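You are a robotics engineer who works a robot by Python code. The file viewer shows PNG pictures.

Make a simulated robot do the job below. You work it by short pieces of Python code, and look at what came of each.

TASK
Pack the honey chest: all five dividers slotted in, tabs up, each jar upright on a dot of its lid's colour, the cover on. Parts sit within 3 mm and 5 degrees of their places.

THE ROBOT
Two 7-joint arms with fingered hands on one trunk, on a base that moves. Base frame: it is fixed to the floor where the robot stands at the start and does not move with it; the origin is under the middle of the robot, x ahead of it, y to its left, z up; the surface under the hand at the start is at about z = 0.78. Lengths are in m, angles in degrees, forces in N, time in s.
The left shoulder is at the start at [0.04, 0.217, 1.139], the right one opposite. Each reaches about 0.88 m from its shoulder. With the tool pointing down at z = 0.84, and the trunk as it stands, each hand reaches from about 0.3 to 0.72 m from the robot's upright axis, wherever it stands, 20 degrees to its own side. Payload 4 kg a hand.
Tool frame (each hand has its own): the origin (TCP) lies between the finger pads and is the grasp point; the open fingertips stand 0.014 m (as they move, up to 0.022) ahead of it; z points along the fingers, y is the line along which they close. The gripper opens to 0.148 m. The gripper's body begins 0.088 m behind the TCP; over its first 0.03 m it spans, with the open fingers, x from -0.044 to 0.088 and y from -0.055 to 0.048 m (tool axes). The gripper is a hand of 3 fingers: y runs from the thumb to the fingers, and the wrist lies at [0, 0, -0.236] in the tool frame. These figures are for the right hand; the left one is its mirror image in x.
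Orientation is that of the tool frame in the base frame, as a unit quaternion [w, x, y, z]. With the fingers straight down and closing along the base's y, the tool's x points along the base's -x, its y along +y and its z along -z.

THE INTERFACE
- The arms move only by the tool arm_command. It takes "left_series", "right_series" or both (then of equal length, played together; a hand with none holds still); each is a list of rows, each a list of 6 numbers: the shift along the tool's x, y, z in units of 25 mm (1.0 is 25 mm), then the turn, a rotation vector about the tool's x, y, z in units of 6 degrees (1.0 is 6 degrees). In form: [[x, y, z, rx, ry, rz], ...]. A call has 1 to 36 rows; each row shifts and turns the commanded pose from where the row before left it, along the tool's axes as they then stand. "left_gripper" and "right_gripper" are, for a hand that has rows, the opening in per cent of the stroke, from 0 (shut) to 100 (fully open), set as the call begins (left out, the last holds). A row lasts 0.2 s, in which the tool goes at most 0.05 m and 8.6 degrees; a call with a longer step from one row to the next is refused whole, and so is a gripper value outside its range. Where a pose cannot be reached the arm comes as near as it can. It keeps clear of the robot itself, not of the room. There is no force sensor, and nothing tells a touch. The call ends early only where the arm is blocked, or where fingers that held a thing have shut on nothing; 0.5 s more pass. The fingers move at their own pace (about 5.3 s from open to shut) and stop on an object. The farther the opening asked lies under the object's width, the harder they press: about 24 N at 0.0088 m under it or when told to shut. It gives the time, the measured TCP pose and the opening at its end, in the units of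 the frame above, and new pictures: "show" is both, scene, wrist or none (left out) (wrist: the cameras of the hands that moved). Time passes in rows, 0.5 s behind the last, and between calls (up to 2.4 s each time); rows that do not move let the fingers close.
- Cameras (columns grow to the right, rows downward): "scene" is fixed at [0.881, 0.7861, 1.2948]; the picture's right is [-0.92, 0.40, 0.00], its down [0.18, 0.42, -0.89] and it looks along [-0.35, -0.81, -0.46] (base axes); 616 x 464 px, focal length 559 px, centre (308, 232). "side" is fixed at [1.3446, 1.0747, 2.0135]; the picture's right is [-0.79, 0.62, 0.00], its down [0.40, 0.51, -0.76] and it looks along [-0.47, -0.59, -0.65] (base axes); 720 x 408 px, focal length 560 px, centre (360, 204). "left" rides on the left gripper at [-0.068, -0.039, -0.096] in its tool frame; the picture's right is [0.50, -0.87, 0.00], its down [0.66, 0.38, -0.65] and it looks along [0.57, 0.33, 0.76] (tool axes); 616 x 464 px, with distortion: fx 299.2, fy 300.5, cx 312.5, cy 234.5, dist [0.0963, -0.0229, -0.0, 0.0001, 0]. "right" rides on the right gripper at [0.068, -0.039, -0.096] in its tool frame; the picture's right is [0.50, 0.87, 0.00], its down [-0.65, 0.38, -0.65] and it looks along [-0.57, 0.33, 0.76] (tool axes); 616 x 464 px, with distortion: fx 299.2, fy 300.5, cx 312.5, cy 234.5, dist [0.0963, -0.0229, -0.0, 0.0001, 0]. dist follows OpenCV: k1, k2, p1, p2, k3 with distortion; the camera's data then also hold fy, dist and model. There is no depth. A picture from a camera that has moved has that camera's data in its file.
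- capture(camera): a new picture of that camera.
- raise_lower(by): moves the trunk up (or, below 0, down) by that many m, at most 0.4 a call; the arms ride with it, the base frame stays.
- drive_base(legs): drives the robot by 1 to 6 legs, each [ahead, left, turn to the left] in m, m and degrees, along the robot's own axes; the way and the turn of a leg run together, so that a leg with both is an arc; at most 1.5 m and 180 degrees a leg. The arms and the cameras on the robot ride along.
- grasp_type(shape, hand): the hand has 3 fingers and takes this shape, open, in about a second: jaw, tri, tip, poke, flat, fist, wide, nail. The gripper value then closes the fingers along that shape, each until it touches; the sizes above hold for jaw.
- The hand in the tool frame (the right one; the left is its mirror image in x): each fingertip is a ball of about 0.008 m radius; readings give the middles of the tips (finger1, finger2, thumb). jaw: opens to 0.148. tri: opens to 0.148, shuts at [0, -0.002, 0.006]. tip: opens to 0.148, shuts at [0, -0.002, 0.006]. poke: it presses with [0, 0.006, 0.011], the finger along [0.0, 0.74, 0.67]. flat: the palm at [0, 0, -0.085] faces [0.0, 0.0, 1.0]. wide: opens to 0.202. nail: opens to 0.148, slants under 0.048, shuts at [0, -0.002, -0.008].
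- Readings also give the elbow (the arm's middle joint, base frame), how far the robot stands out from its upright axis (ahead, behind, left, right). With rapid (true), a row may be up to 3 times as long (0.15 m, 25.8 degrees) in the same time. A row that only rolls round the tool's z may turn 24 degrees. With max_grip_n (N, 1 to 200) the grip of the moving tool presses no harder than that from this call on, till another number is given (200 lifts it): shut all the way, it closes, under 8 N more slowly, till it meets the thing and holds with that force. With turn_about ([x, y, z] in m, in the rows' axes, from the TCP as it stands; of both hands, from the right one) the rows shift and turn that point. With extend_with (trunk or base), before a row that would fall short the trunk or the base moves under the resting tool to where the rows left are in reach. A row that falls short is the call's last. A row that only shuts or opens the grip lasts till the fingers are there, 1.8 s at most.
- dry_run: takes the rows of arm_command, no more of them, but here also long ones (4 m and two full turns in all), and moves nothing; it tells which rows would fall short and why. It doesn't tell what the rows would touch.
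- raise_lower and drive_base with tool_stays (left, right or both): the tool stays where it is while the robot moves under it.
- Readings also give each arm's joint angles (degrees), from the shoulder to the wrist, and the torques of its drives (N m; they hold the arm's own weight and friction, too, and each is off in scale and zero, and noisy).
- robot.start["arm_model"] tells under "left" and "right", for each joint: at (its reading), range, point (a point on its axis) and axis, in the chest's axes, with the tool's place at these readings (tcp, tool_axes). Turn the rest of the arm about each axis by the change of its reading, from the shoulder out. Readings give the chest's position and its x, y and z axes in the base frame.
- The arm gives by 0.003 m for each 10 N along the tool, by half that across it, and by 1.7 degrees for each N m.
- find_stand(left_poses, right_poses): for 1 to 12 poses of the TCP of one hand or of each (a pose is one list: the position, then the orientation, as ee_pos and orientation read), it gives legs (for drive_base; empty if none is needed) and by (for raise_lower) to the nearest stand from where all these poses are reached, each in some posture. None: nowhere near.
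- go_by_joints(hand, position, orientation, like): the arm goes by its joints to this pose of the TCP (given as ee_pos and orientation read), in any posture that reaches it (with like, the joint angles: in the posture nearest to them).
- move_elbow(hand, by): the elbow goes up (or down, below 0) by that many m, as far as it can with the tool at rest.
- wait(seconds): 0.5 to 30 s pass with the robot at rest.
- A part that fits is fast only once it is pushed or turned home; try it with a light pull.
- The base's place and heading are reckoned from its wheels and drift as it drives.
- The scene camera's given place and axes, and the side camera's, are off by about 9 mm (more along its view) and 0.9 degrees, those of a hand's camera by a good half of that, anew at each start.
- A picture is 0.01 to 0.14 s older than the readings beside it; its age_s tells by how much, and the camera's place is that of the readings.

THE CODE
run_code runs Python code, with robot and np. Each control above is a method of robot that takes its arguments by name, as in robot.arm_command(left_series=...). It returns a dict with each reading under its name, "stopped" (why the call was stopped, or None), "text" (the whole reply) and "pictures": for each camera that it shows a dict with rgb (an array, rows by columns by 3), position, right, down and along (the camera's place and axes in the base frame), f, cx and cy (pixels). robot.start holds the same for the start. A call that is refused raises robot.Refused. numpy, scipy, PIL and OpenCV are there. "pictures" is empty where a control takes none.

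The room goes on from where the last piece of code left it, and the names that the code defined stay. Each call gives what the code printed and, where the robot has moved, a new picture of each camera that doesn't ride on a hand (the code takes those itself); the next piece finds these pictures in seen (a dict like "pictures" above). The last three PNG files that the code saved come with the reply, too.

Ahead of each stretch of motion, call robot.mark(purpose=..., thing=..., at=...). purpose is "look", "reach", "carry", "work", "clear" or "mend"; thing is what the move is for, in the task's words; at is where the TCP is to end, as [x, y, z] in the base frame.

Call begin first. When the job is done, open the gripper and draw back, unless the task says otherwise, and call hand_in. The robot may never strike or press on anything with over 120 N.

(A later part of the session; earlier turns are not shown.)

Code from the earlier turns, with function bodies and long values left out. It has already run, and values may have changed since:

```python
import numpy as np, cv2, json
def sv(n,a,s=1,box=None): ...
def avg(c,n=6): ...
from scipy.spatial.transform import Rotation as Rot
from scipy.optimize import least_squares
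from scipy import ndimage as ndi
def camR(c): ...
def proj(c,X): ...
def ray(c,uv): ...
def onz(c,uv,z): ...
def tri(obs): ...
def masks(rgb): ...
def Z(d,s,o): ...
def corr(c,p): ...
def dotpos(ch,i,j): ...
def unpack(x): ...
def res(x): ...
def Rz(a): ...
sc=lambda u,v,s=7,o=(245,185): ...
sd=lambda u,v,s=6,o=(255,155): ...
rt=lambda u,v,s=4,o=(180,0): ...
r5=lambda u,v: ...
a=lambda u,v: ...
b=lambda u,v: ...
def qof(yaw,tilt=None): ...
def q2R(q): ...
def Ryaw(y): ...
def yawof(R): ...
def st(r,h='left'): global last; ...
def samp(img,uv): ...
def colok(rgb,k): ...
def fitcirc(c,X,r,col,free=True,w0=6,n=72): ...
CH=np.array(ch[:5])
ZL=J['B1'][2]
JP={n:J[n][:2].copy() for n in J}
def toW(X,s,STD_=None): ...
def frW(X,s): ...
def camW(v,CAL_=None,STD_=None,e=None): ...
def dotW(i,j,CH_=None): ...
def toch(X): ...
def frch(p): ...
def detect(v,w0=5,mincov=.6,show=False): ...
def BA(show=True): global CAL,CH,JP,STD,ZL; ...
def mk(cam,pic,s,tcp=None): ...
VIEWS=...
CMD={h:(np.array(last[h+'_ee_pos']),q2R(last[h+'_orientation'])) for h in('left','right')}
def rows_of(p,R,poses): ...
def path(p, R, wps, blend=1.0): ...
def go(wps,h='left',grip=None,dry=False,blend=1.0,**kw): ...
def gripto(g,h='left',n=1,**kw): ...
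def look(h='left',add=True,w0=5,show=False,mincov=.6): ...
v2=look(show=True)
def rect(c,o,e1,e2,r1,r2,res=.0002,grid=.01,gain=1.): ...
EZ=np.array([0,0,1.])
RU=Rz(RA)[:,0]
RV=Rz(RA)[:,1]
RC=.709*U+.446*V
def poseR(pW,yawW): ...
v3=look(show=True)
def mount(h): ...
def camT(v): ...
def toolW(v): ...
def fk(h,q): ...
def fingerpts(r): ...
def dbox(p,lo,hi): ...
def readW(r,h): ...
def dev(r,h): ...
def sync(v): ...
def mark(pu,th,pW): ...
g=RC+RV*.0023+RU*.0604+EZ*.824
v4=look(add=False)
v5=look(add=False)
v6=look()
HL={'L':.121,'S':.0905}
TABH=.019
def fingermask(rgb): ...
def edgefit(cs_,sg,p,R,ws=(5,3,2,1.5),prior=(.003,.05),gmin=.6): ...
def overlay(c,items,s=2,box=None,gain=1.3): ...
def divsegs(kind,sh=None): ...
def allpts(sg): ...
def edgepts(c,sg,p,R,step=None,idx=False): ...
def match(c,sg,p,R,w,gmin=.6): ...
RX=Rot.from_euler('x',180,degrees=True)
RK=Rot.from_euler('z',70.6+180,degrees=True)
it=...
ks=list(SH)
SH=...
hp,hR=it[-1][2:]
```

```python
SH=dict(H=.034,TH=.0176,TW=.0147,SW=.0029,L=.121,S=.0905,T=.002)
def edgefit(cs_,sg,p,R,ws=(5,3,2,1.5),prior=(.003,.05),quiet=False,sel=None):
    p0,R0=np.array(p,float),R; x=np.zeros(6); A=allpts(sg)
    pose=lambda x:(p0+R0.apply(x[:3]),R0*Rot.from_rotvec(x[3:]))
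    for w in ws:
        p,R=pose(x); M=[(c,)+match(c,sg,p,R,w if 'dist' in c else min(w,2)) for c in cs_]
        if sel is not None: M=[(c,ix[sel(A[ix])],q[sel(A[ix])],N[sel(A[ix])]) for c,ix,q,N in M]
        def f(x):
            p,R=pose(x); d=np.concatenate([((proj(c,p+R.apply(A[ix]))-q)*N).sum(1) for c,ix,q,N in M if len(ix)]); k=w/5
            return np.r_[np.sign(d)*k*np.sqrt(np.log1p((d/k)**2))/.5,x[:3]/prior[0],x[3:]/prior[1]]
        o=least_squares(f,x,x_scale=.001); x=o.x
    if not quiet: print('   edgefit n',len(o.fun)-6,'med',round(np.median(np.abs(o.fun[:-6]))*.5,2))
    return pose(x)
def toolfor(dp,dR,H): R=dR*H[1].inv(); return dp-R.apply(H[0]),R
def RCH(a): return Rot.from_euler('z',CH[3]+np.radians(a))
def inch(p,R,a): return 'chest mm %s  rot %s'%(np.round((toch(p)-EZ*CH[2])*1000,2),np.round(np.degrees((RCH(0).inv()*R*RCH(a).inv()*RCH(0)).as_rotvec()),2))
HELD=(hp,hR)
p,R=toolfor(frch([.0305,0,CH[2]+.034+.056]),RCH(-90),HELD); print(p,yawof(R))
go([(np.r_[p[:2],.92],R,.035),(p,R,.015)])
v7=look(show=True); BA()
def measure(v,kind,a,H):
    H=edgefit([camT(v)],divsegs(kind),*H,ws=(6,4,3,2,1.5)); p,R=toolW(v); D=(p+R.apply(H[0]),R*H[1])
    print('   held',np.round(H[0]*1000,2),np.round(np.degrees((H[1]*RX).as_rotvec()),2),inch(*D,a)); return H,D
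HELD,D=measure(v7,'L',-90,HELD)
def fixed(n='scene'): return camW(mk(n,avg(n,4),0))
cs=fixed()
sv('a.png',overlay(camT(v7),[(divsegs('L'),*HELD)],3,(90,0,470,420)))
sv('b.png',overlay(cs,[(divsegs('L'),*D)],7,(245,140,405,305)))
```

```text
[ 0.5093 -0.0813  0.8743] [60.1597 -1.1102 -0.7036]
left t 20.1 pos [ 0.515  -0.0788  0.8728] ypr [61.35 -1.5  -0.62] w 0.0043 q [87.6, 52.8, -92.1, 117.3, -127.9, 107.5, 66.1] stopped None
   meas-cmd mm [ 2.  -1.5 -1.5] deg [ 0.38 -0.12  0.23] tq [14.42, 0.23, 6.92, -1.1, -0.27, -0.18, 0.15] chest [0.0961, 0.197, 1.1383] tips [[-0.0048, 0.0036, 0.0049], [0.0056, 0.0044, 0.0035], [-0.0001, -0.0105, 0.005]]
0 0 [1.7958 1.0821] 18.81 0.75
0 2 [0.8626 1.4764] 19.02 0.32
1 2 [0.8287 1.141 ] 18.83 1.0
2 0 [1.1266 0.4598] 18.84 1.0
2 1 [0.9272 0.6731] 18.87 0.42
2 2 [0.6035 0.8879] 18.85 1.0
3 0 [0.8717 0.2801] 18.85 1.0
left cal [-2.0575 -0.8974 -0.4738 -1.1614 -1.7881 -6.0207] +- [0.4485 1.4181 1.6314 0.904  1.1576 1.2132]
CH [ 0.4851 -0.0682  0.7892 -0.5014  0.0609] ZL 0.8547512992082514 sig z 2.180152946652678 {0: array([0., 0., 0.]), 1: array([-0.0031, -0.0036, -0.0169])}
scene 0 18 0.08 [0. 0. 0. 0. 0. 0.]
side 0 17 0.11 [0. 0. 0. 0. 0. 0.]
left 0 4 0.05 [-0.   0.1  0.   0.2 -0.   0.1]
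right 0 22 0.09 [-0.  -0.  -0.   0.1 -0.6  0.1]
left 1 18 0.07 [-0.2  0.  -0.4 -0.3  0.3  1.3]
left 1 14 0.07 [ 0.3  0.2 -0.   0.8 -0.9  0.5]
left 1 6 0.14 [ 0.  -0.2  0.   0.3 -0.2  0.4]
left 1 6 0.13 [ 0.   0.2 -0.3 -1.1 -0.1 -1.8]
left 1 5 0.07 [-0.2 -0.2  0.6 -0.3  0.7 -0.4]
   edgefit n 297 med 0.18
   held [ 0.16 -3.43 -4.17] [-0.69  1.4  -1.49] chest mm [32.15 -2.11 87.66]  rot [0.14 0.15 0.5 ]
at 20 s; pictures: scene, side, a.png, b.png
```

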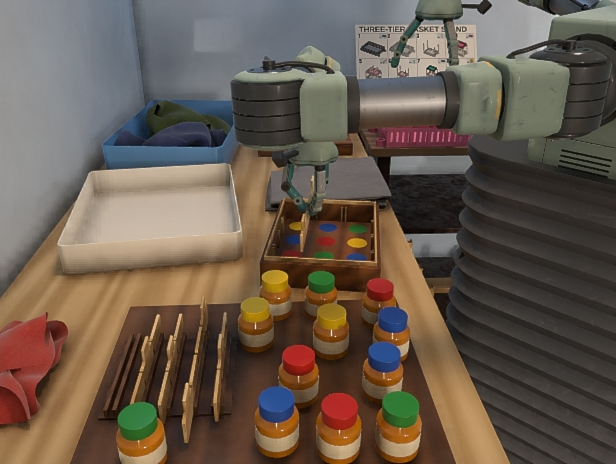

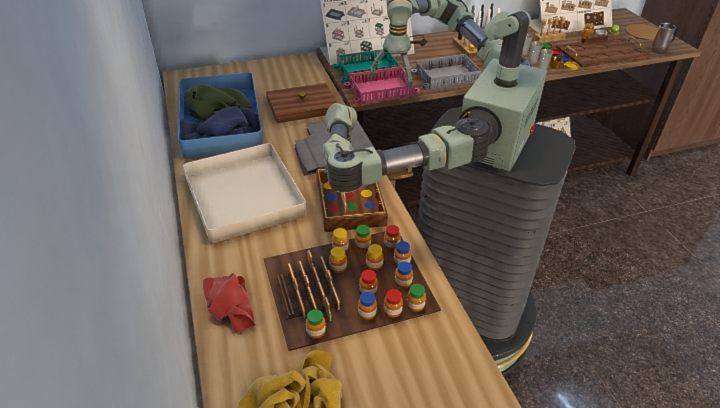

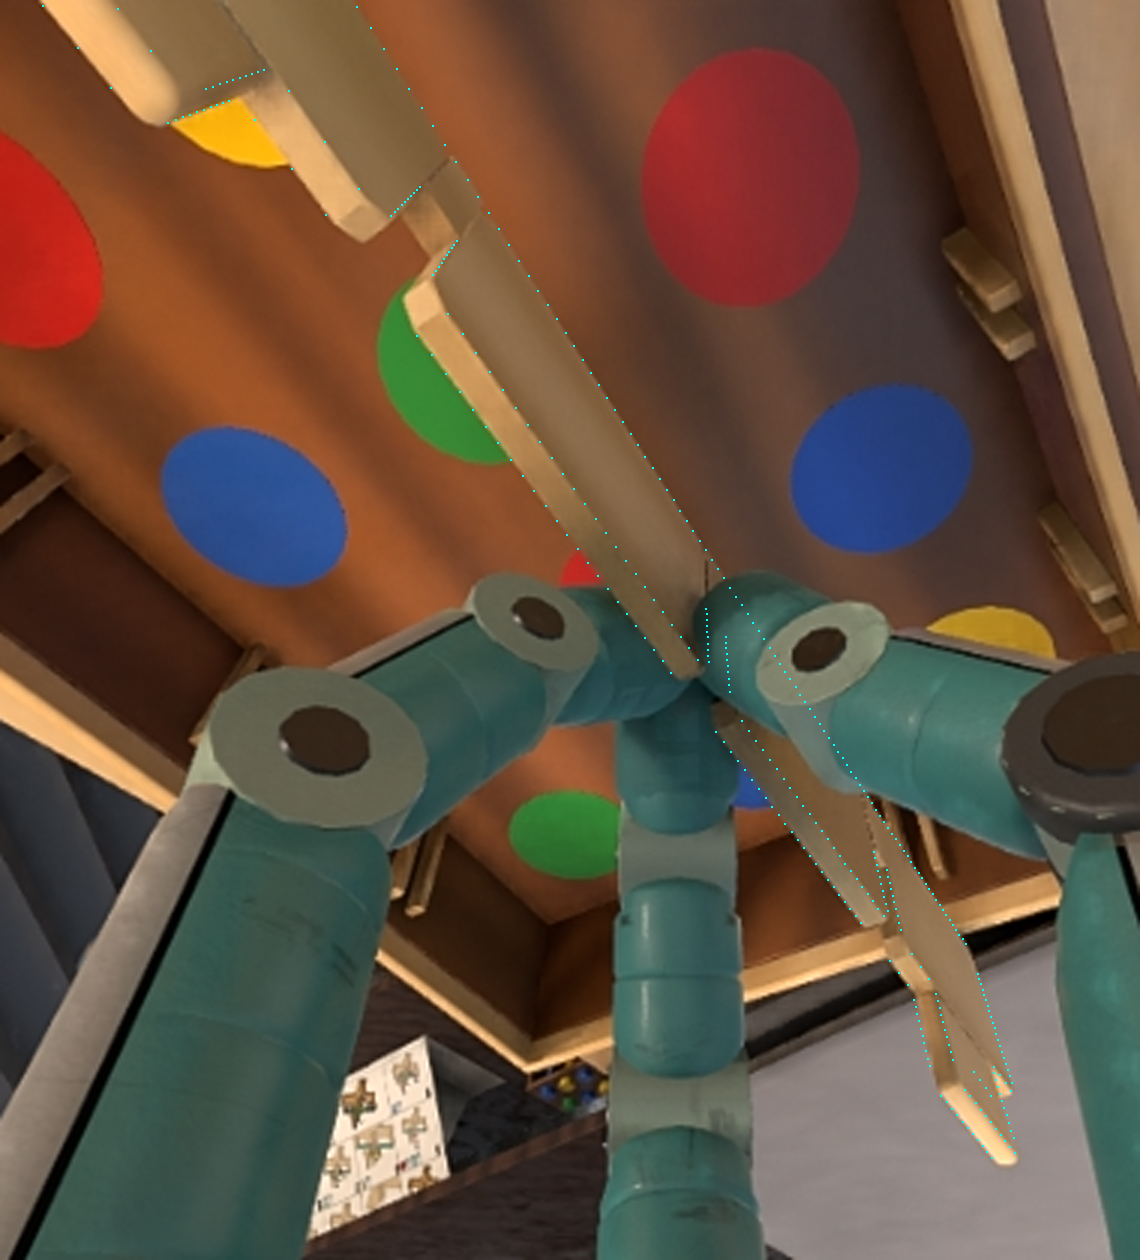

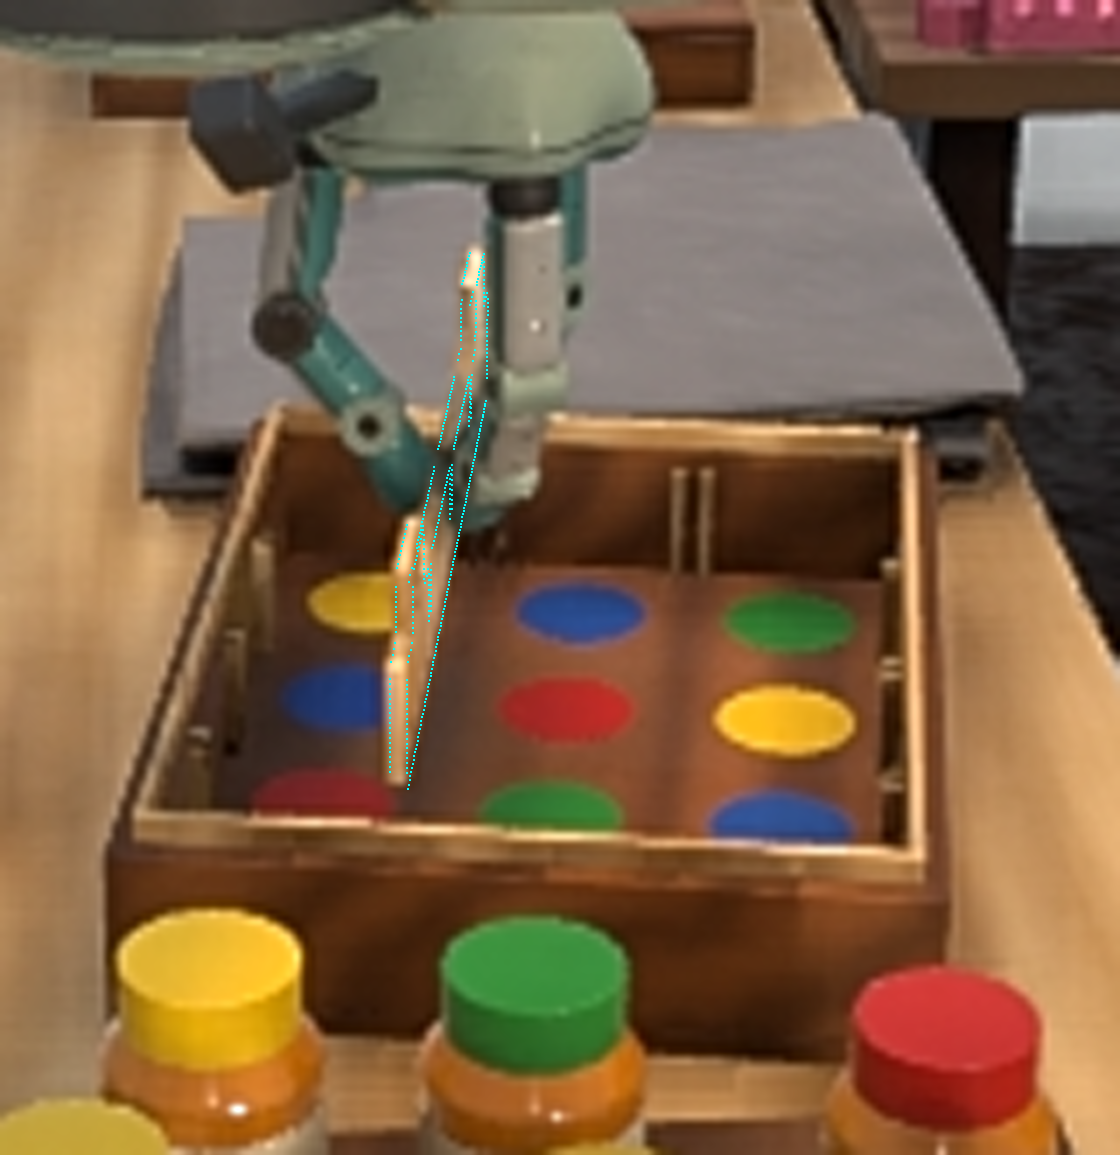

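```python
def chestsegs(ribs=True):
    sg=[];X,Y,Zz=np.eye(3); a,b,zt=.0915,.122,.0475
    for s in(-1,1):
        for d,n in((0,-1),(.003,1)):
            sg.append(([s*(a+d),-b,zt],[s*(a+d),b,zt],Zz,s*n*X,60)); sg.append(([-a,s*(b+d),zt],[a,s*(b+d),zt],Zz,s*n*Y,45))
        if ribs:
          for e in(-.005,-.003,.003,.005):
            for c in(-.0305,.0305): sg.append(([c+e,s*(b-.005),.003],[c+e,s*(b-.005),.032],-s*Y,-s*Y,12))
            for c in(-.061,0,.061): sg.append(([s*(a-.005),c+e,.003],[s*(a-.005),c+e,.032],-s*X,-s*X,12))
    return sg
D2=edgefit([camW(v7),cs,cs],divsegs('L'),*D,ws=(2,1.5,1.5)); print(inch(*D2,-90))
for v in (v7,v2,VIEWS[4],VIEWS[0]):
    cp=edgefit([camW(v)],chestsegs(),CH[:3],RCH(0),ws=(3,2,1.5),prior=(np.array([.002,.002,.0001]),np.array([.0001,.0001,.01]))); print(inch(*cp,0))
sv('a.png',overlay(camW(v7),[(chestsegs(),CH[:3],RCH(0))],3,(40,0,500,420)))
sv('b.png',overlay(cs,[(divsegs('L'),*D2),(chestsegs(),CH[:3],RCH(0))],10,(255,165,385,275)))
```

```text
edgefit n 844 med 0.19
chest mm [32.55 -2.21 88.74]  rot [0.65 0.36 0.33]
   edgefit n 398 med 0.33
chest mm [ 0.03 -0.36 -0.29]  rot [ 0.   -0.   -0.14]
   edgefit n 563 med 0.25
chest mm [ 0.16 -0.11 -0.07]  rot [ 0.   -0.    0.06]
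   edgefit n 646 med 0.24
chest mm [ 0.18 -0.22  0.03]  rot [ 0. -0.  0.]
   edgefit n 779 med 0.26
chest mm [-0.05 -1.24  0.01]  rot [-0.  0.  0.]
at 20 s; pictures: a.png, b.png
```

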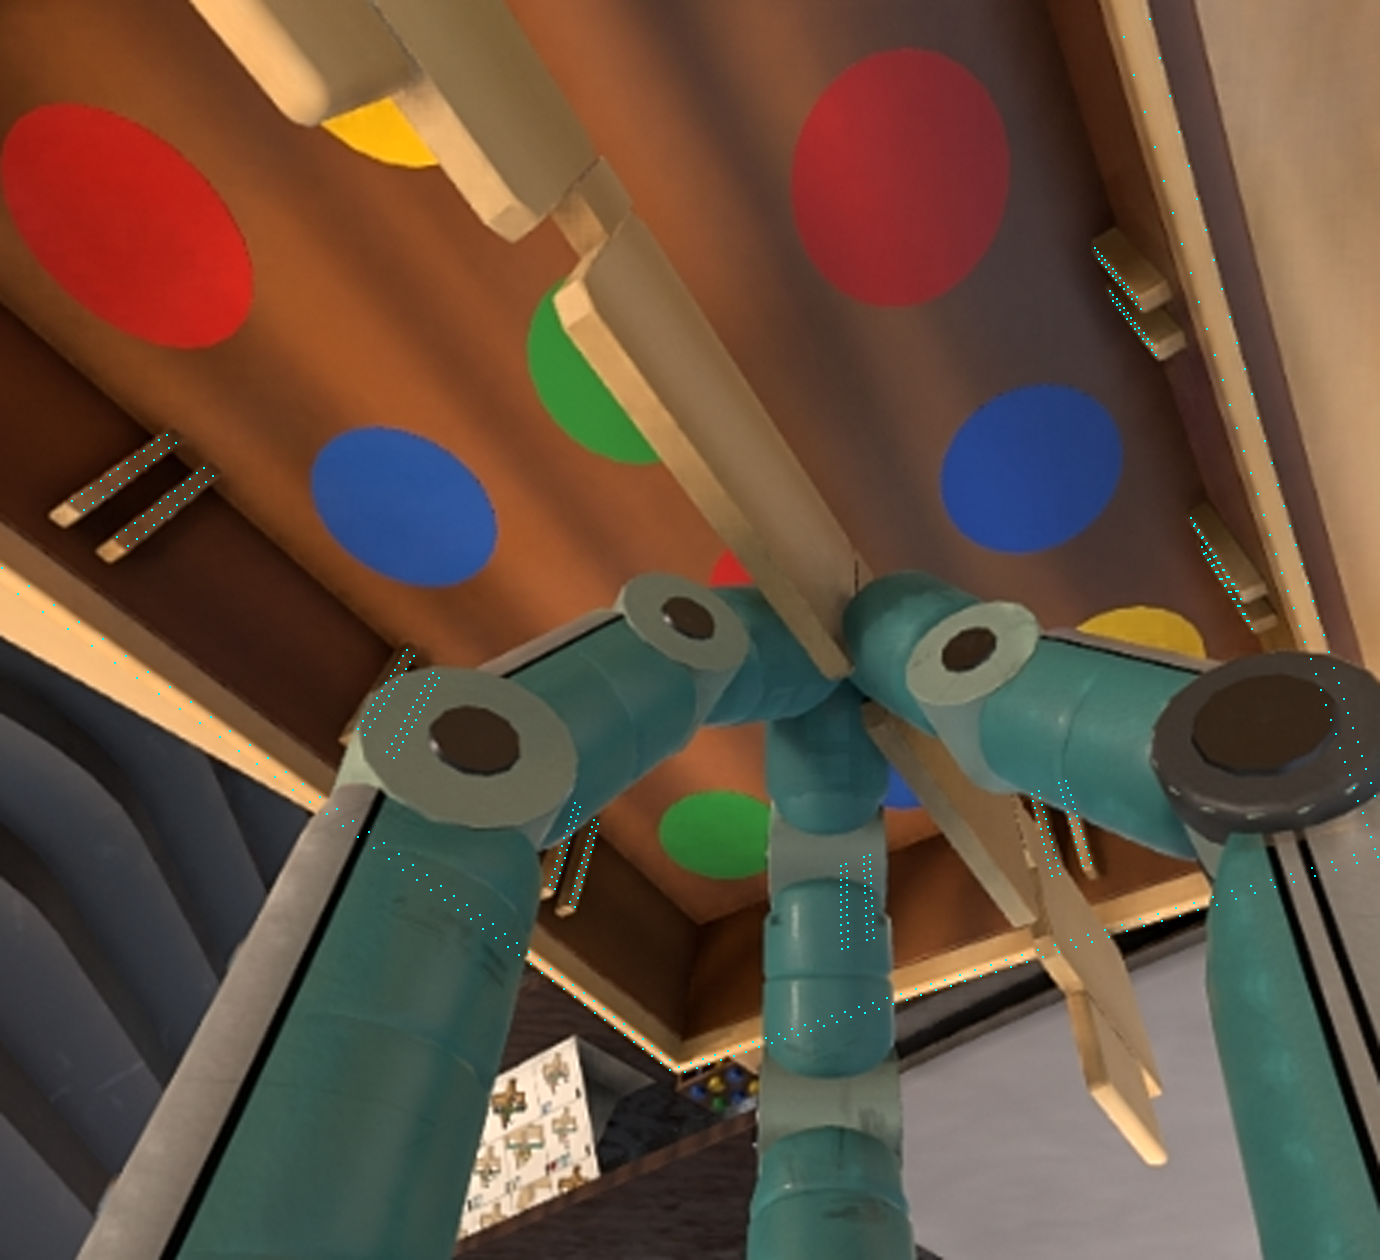

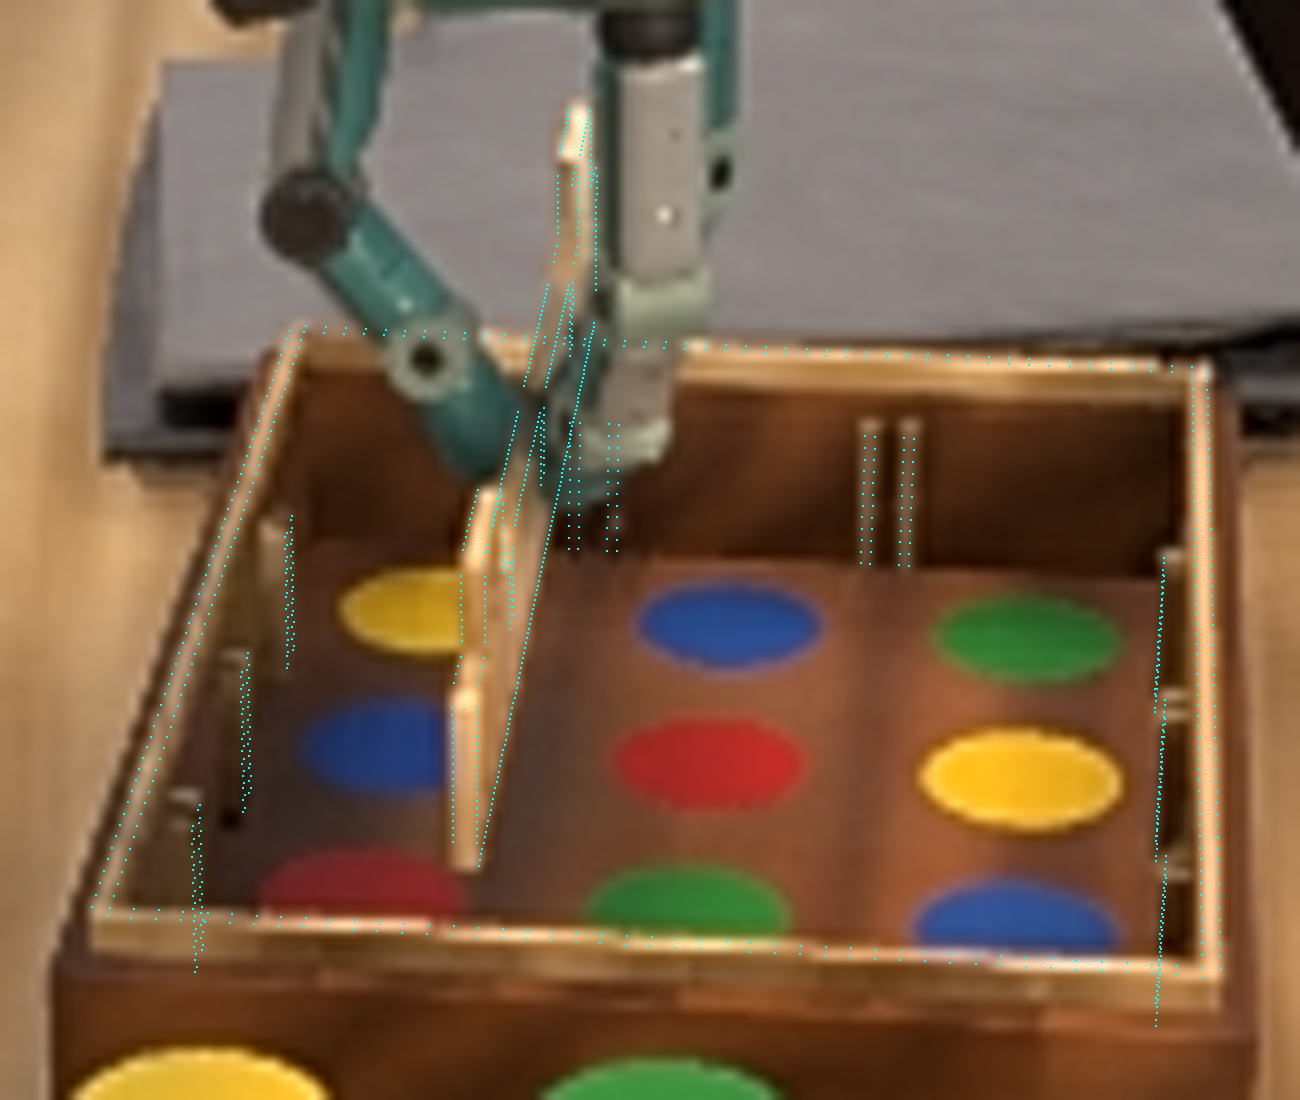

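```python
def heldfrom(v,D): p,R=toolW(v); return R.inv().apply(D[0]-p),R.inv()*D[1]
def mix(A,B): return (A[0]+B[0])/2,Rot.concatenate([A[1],B[1]]).mean()
HJ=heldfrom(v7,mix(D,D2)); sync(v7)
def dw(x,y,z,a,v,H=None): return toolfor(frch([x,y,CH[2]+z]),RCH(a),H or HJ)+(v,)
go([dw(.0305,0,.087,-90,.003),dw(.0305,0,.072,-90,.005)],blend=.6)
def locate(v):
    # pose of this one view from the dots, the orientation held near the reading
    X=np.array([np.r_[JP[n],ZL] if n in JP else dotW(int(n[1]),int(n[2])) for n in v['obs']]); uv=np.array([o[0] for o in v['obs'].values()]); sg=np.array([o[1] for o in v['obs'].values()])[:,None]
    o=least_squares(lambda e:np.r_[((proj(camW(v,e=e),X)-uv)/sg).ravel(),e[:3]/.0015,e[3:]/.002],np.zeros(6),x_scale=.001); v['e']=o.x
    print('   locate',list(v['obs']),np.round(o.x*1000,1),'rms',round(o.fun[:-6].std(),2))
def check(kind,a,box=(90,0,470,420)):
    global HELD,HJ,vv,cs,D,D2
    vv=look(); locate(vv); HELD,D=measure(vv,kind,a,HELD); cs=fixed()
    D2=edgefit([camW(vv),cs,cs],divsegs(kind),*D,ws=(2,1.5,1.5)); print('   joint',inch(*D2,a)); HJ=heldfrom(vv,mix(D,D2))
    sv('a.png',overlay(camT(vv),[(divsegs(kind),*HELD)],3,box)); sv('b.png',overlay(cs,[(divsegs(kind),*D2)],9,(255,165,390,285)))
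check('L',-90)
```

```text
sync mm [ 0.2 -2.3 -1.7] deg [ 0.47 -0.05  0.13]
left t 21.7 pos [ 0.5122 -0.0757  0.8565] ypr [60.68 -1.01 -0.99] w 0.0049 q [85.4, 53.4, -92.4, 118.5, -129.7, 105.3, 67.4] stopped None
   meas-cmd mm [-1.   1.3  0.1] deg [-0.23 -0.12 -0.18] tq [13.92, 1.29, 6.84, -0.63, -0.26, 0.18, 0.22] chest [0.0961, 0.197, 1.1383] tips [[-0.0049, 0.0034, 0.0045], [0.0041, 0.0035, 0.0048], [-0.0001, -0.0105, 0.005]]
   locate ['d00', 'd12', 'd20', 'd22', 'd30'] [ 1.4 -0.5  0.1  0.3 -0.  -0.1] rms 0.17
   edgefit n 287 med 0.16
   held [ 0.25 -3.55 -4.46] [-0.71  0.99 -1.6 ] chest mm [29.67  0.46 71.89]  rot [ 0.03 -0.25  0.05]
   edgefit n 931 med 0.2
   joint chest mm [29.85  0.43 72.37]  rot [ 0.32 -0.18 -0.04]
at 22 s; pictures: scene, side, a.png, b.png
```

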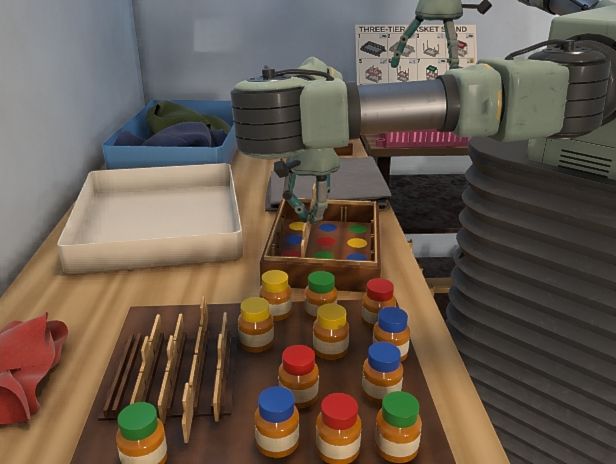

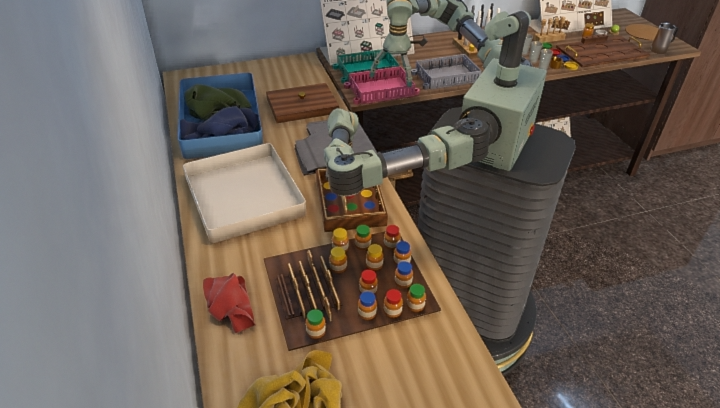

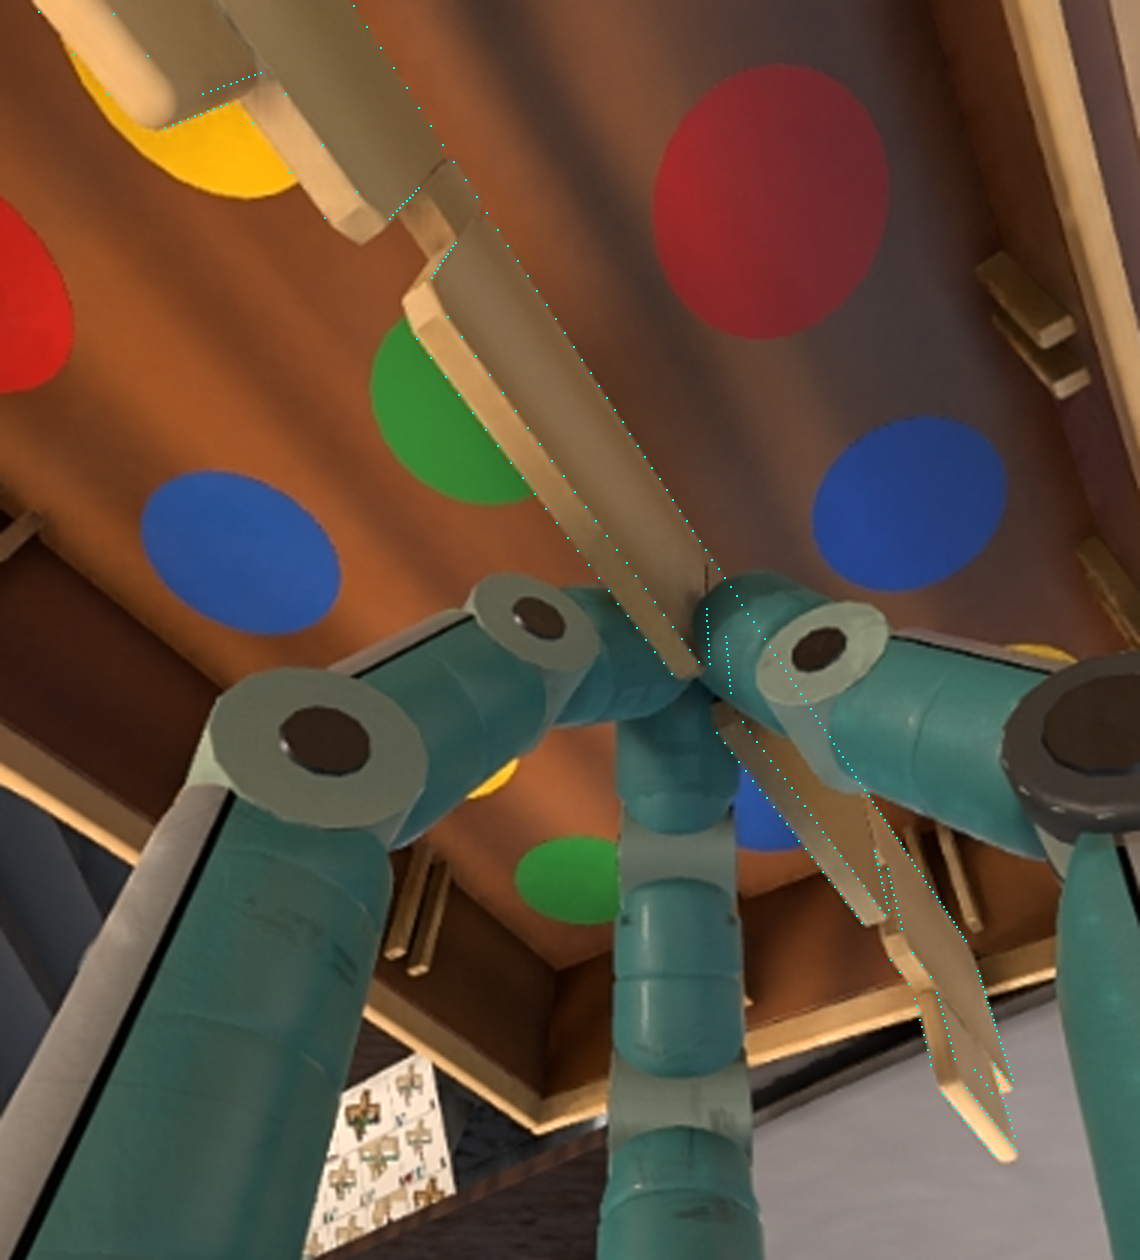

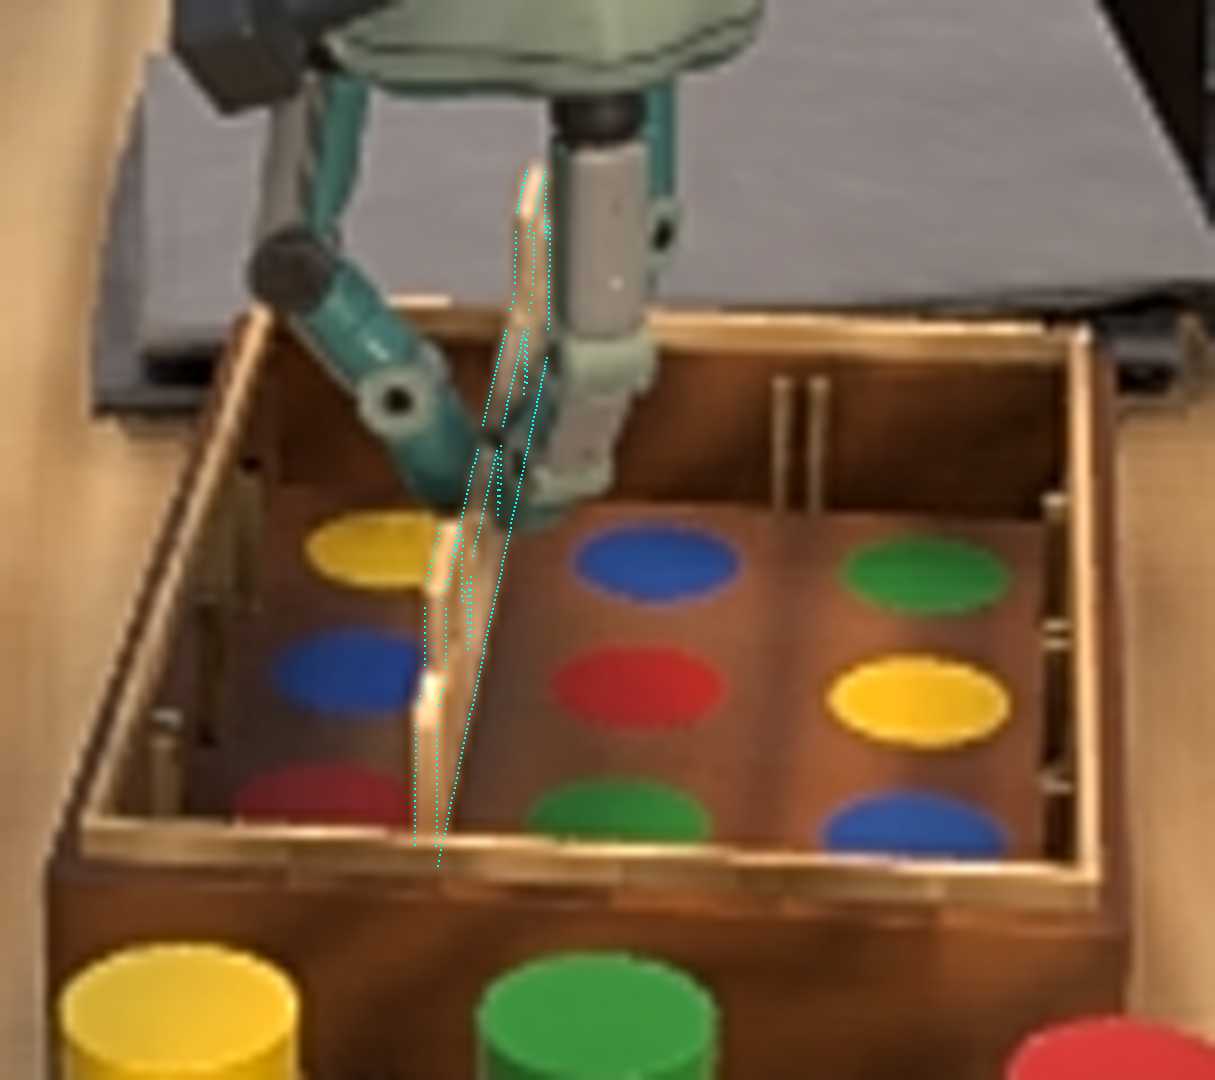

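```python
sync(vv)
go([dw(.0305,0,.070,-90,.002),dw(.0305,0,.060,-90,.004)],blend=.6)
check('L',-90)
```

```text
sync mm [-0.4  0.8  0.1] deg [-0.18 -0.09 -0.14]
left t 23.0 pos [ 0.5132 -0.0765  0.8447] ypr [60.77 -1.01 -0.32] w 0.0049 q [83.8, 53.2, -92.5, 117.3, -129.8, 104.0, 67.2] stopped None
   meas-cmd mm [-0.1  0.5  0.3] deg [0.33 0.28 0.08] tq [14.32, -0.12, 7.03, -0.84, -0.41, -0.21, 0.27] chest [0.0961, 0.197, 1.1383] tips [[-0.0054, 0.0042, 0.005], [0.0041, 0.0035, 0.0048], [-0.0001, -0.0105, 0.005]]
   locate ['d00', 'd12', 'd20', 'd22', 'd30'] [ 1.7 -1.  -0.9 -0.6  0.3 -0.9] rms 0.17
   edgefit n 291 med 0.15
   held [ 0.23 -3.5  -4.38] [-0.84  1.23 -1.65] chest mm [31.    0.23 60.41]  rot [-0.25  0.45  0.1 ]
   edgefit n 946 med 0.21
   joint chest mm [31.21  0.19 60.97]  rot [-0.06  0.54  0.04]
at 23 s; pictures: scene, side, a.png, b.png
```

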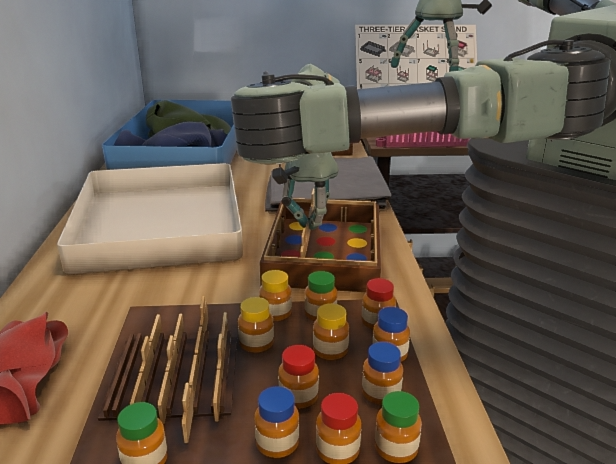

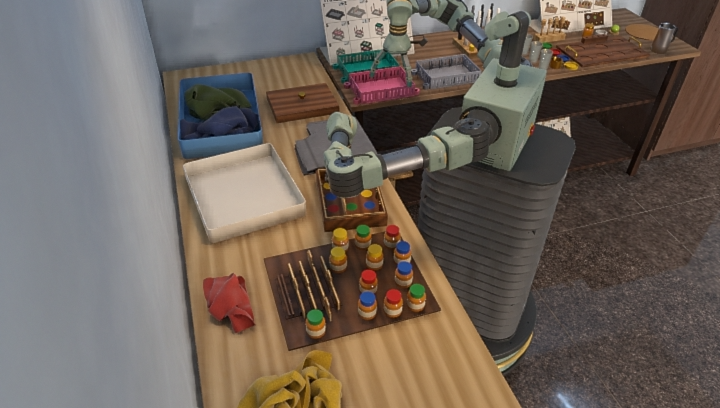

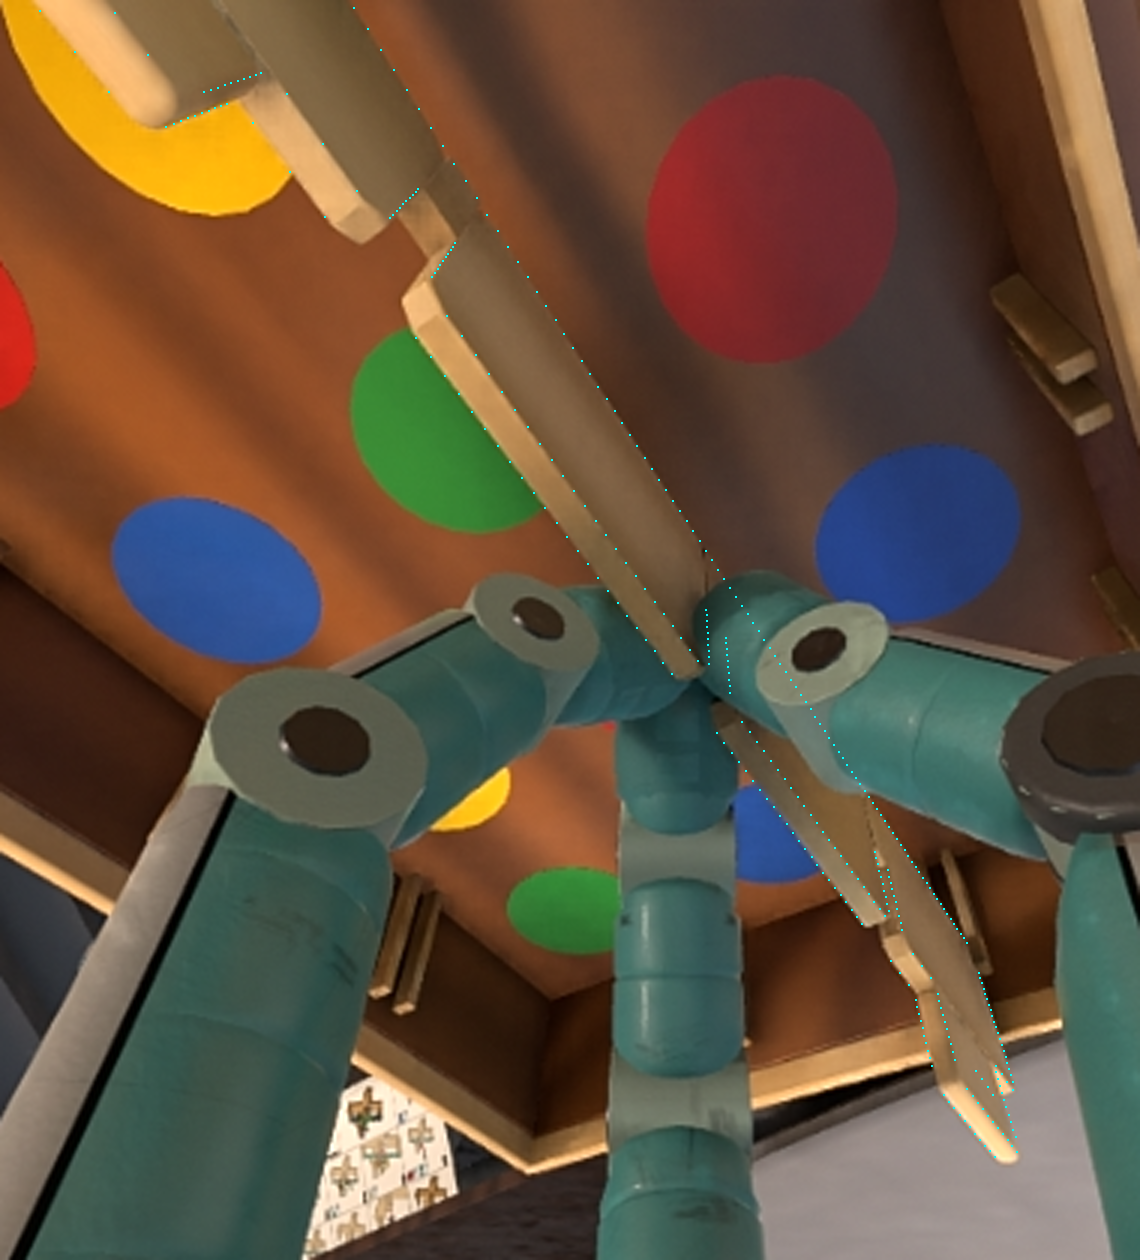

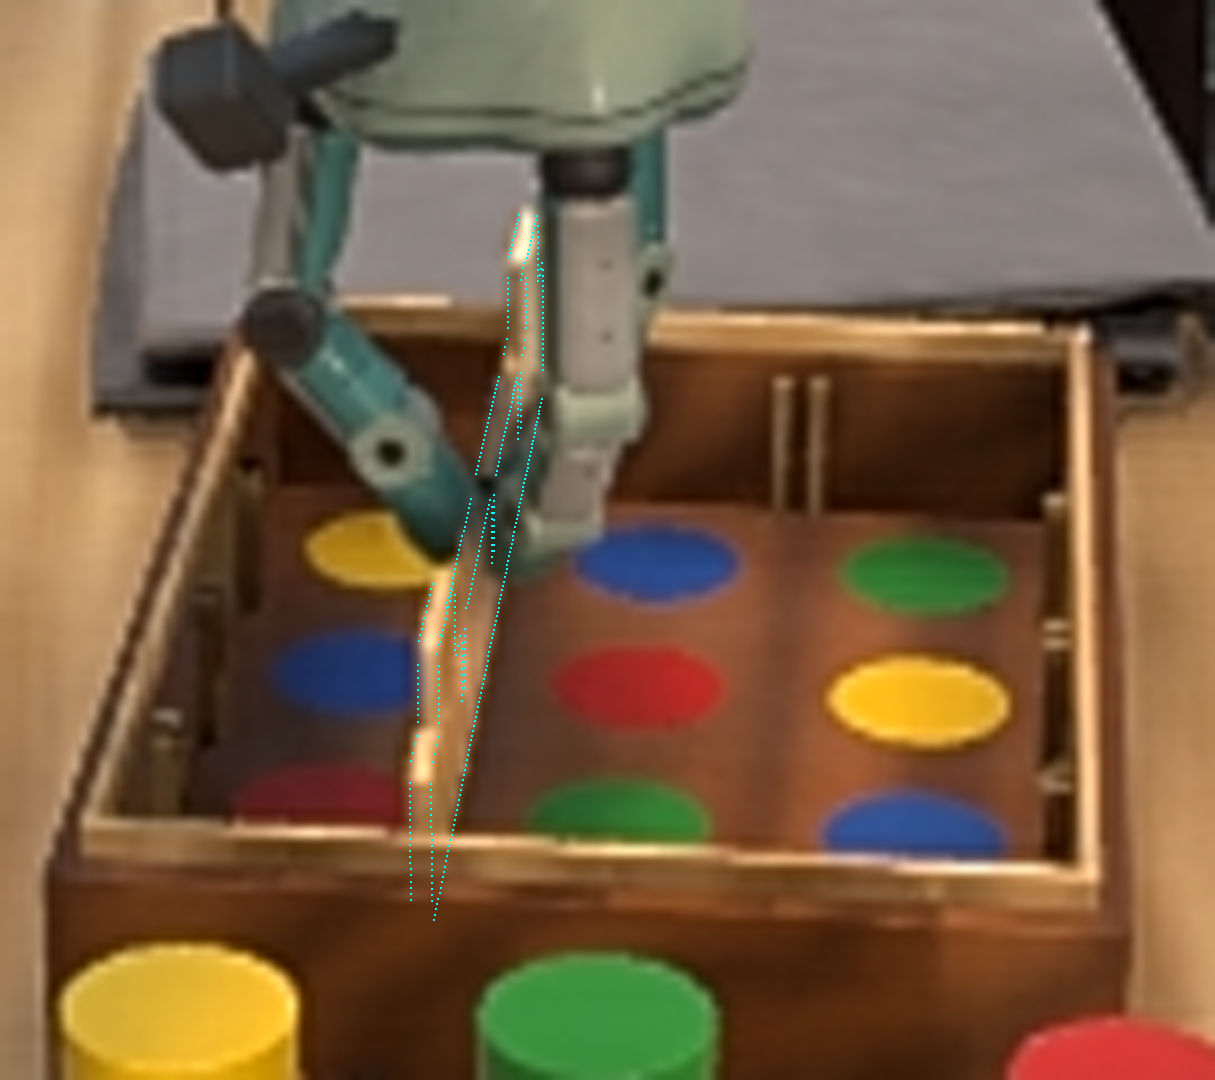

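```python
mark('work','long divider',dw(.0305,0,.034,-90,0)[0])
p,R=CMD['left']; go([(p-EZ*.0285-Rz(CH[3])[:,0]*.0003,R,.007)],blend=.8)
check('L',-90)
```

```text
left t 24.5 pos [ 0.5133 -0.0761  0.8184] ypr [60.77 -1.01 -0.32] w 0.0049 q [80.3, 52.9, -93.1, 116.5, -131.9, 101.0, 68.4] stopped None
   meas-cmd mm [0.3 0.7 2.5] deg [0.33 0.28 0.08] tq [13.03, 1.53, 6.42, -0.27, -0.34, -0.11, 0.25] chest [0.096, 0.197, 1.1384] tips [[-0.0048, 0.0043, 0.0046], [0.0041, 0.0035, 0.0048], [-0.0001, -0.0105, 0.005]]
   locate ['d00', 'd20', 'd22'] [ 1.6 -0.4  0.9 -0.1  0.3 -0.1] rms 0.13
   edgefit n 294 med 0.12
   held [ 0.27 -3.45 -4.19] [-0.66  0.98 -1.78] chest mm [29.96  0.7  33.29]  rot [0.03 0.24 0.19]
   edgefit n 856 med 0.23
   joint chest mm [30.16  0.65 33.8 ]  rot [0.2  0.33 0.12]
at 24 s; pictures: scene, side, a.png, b.png
```

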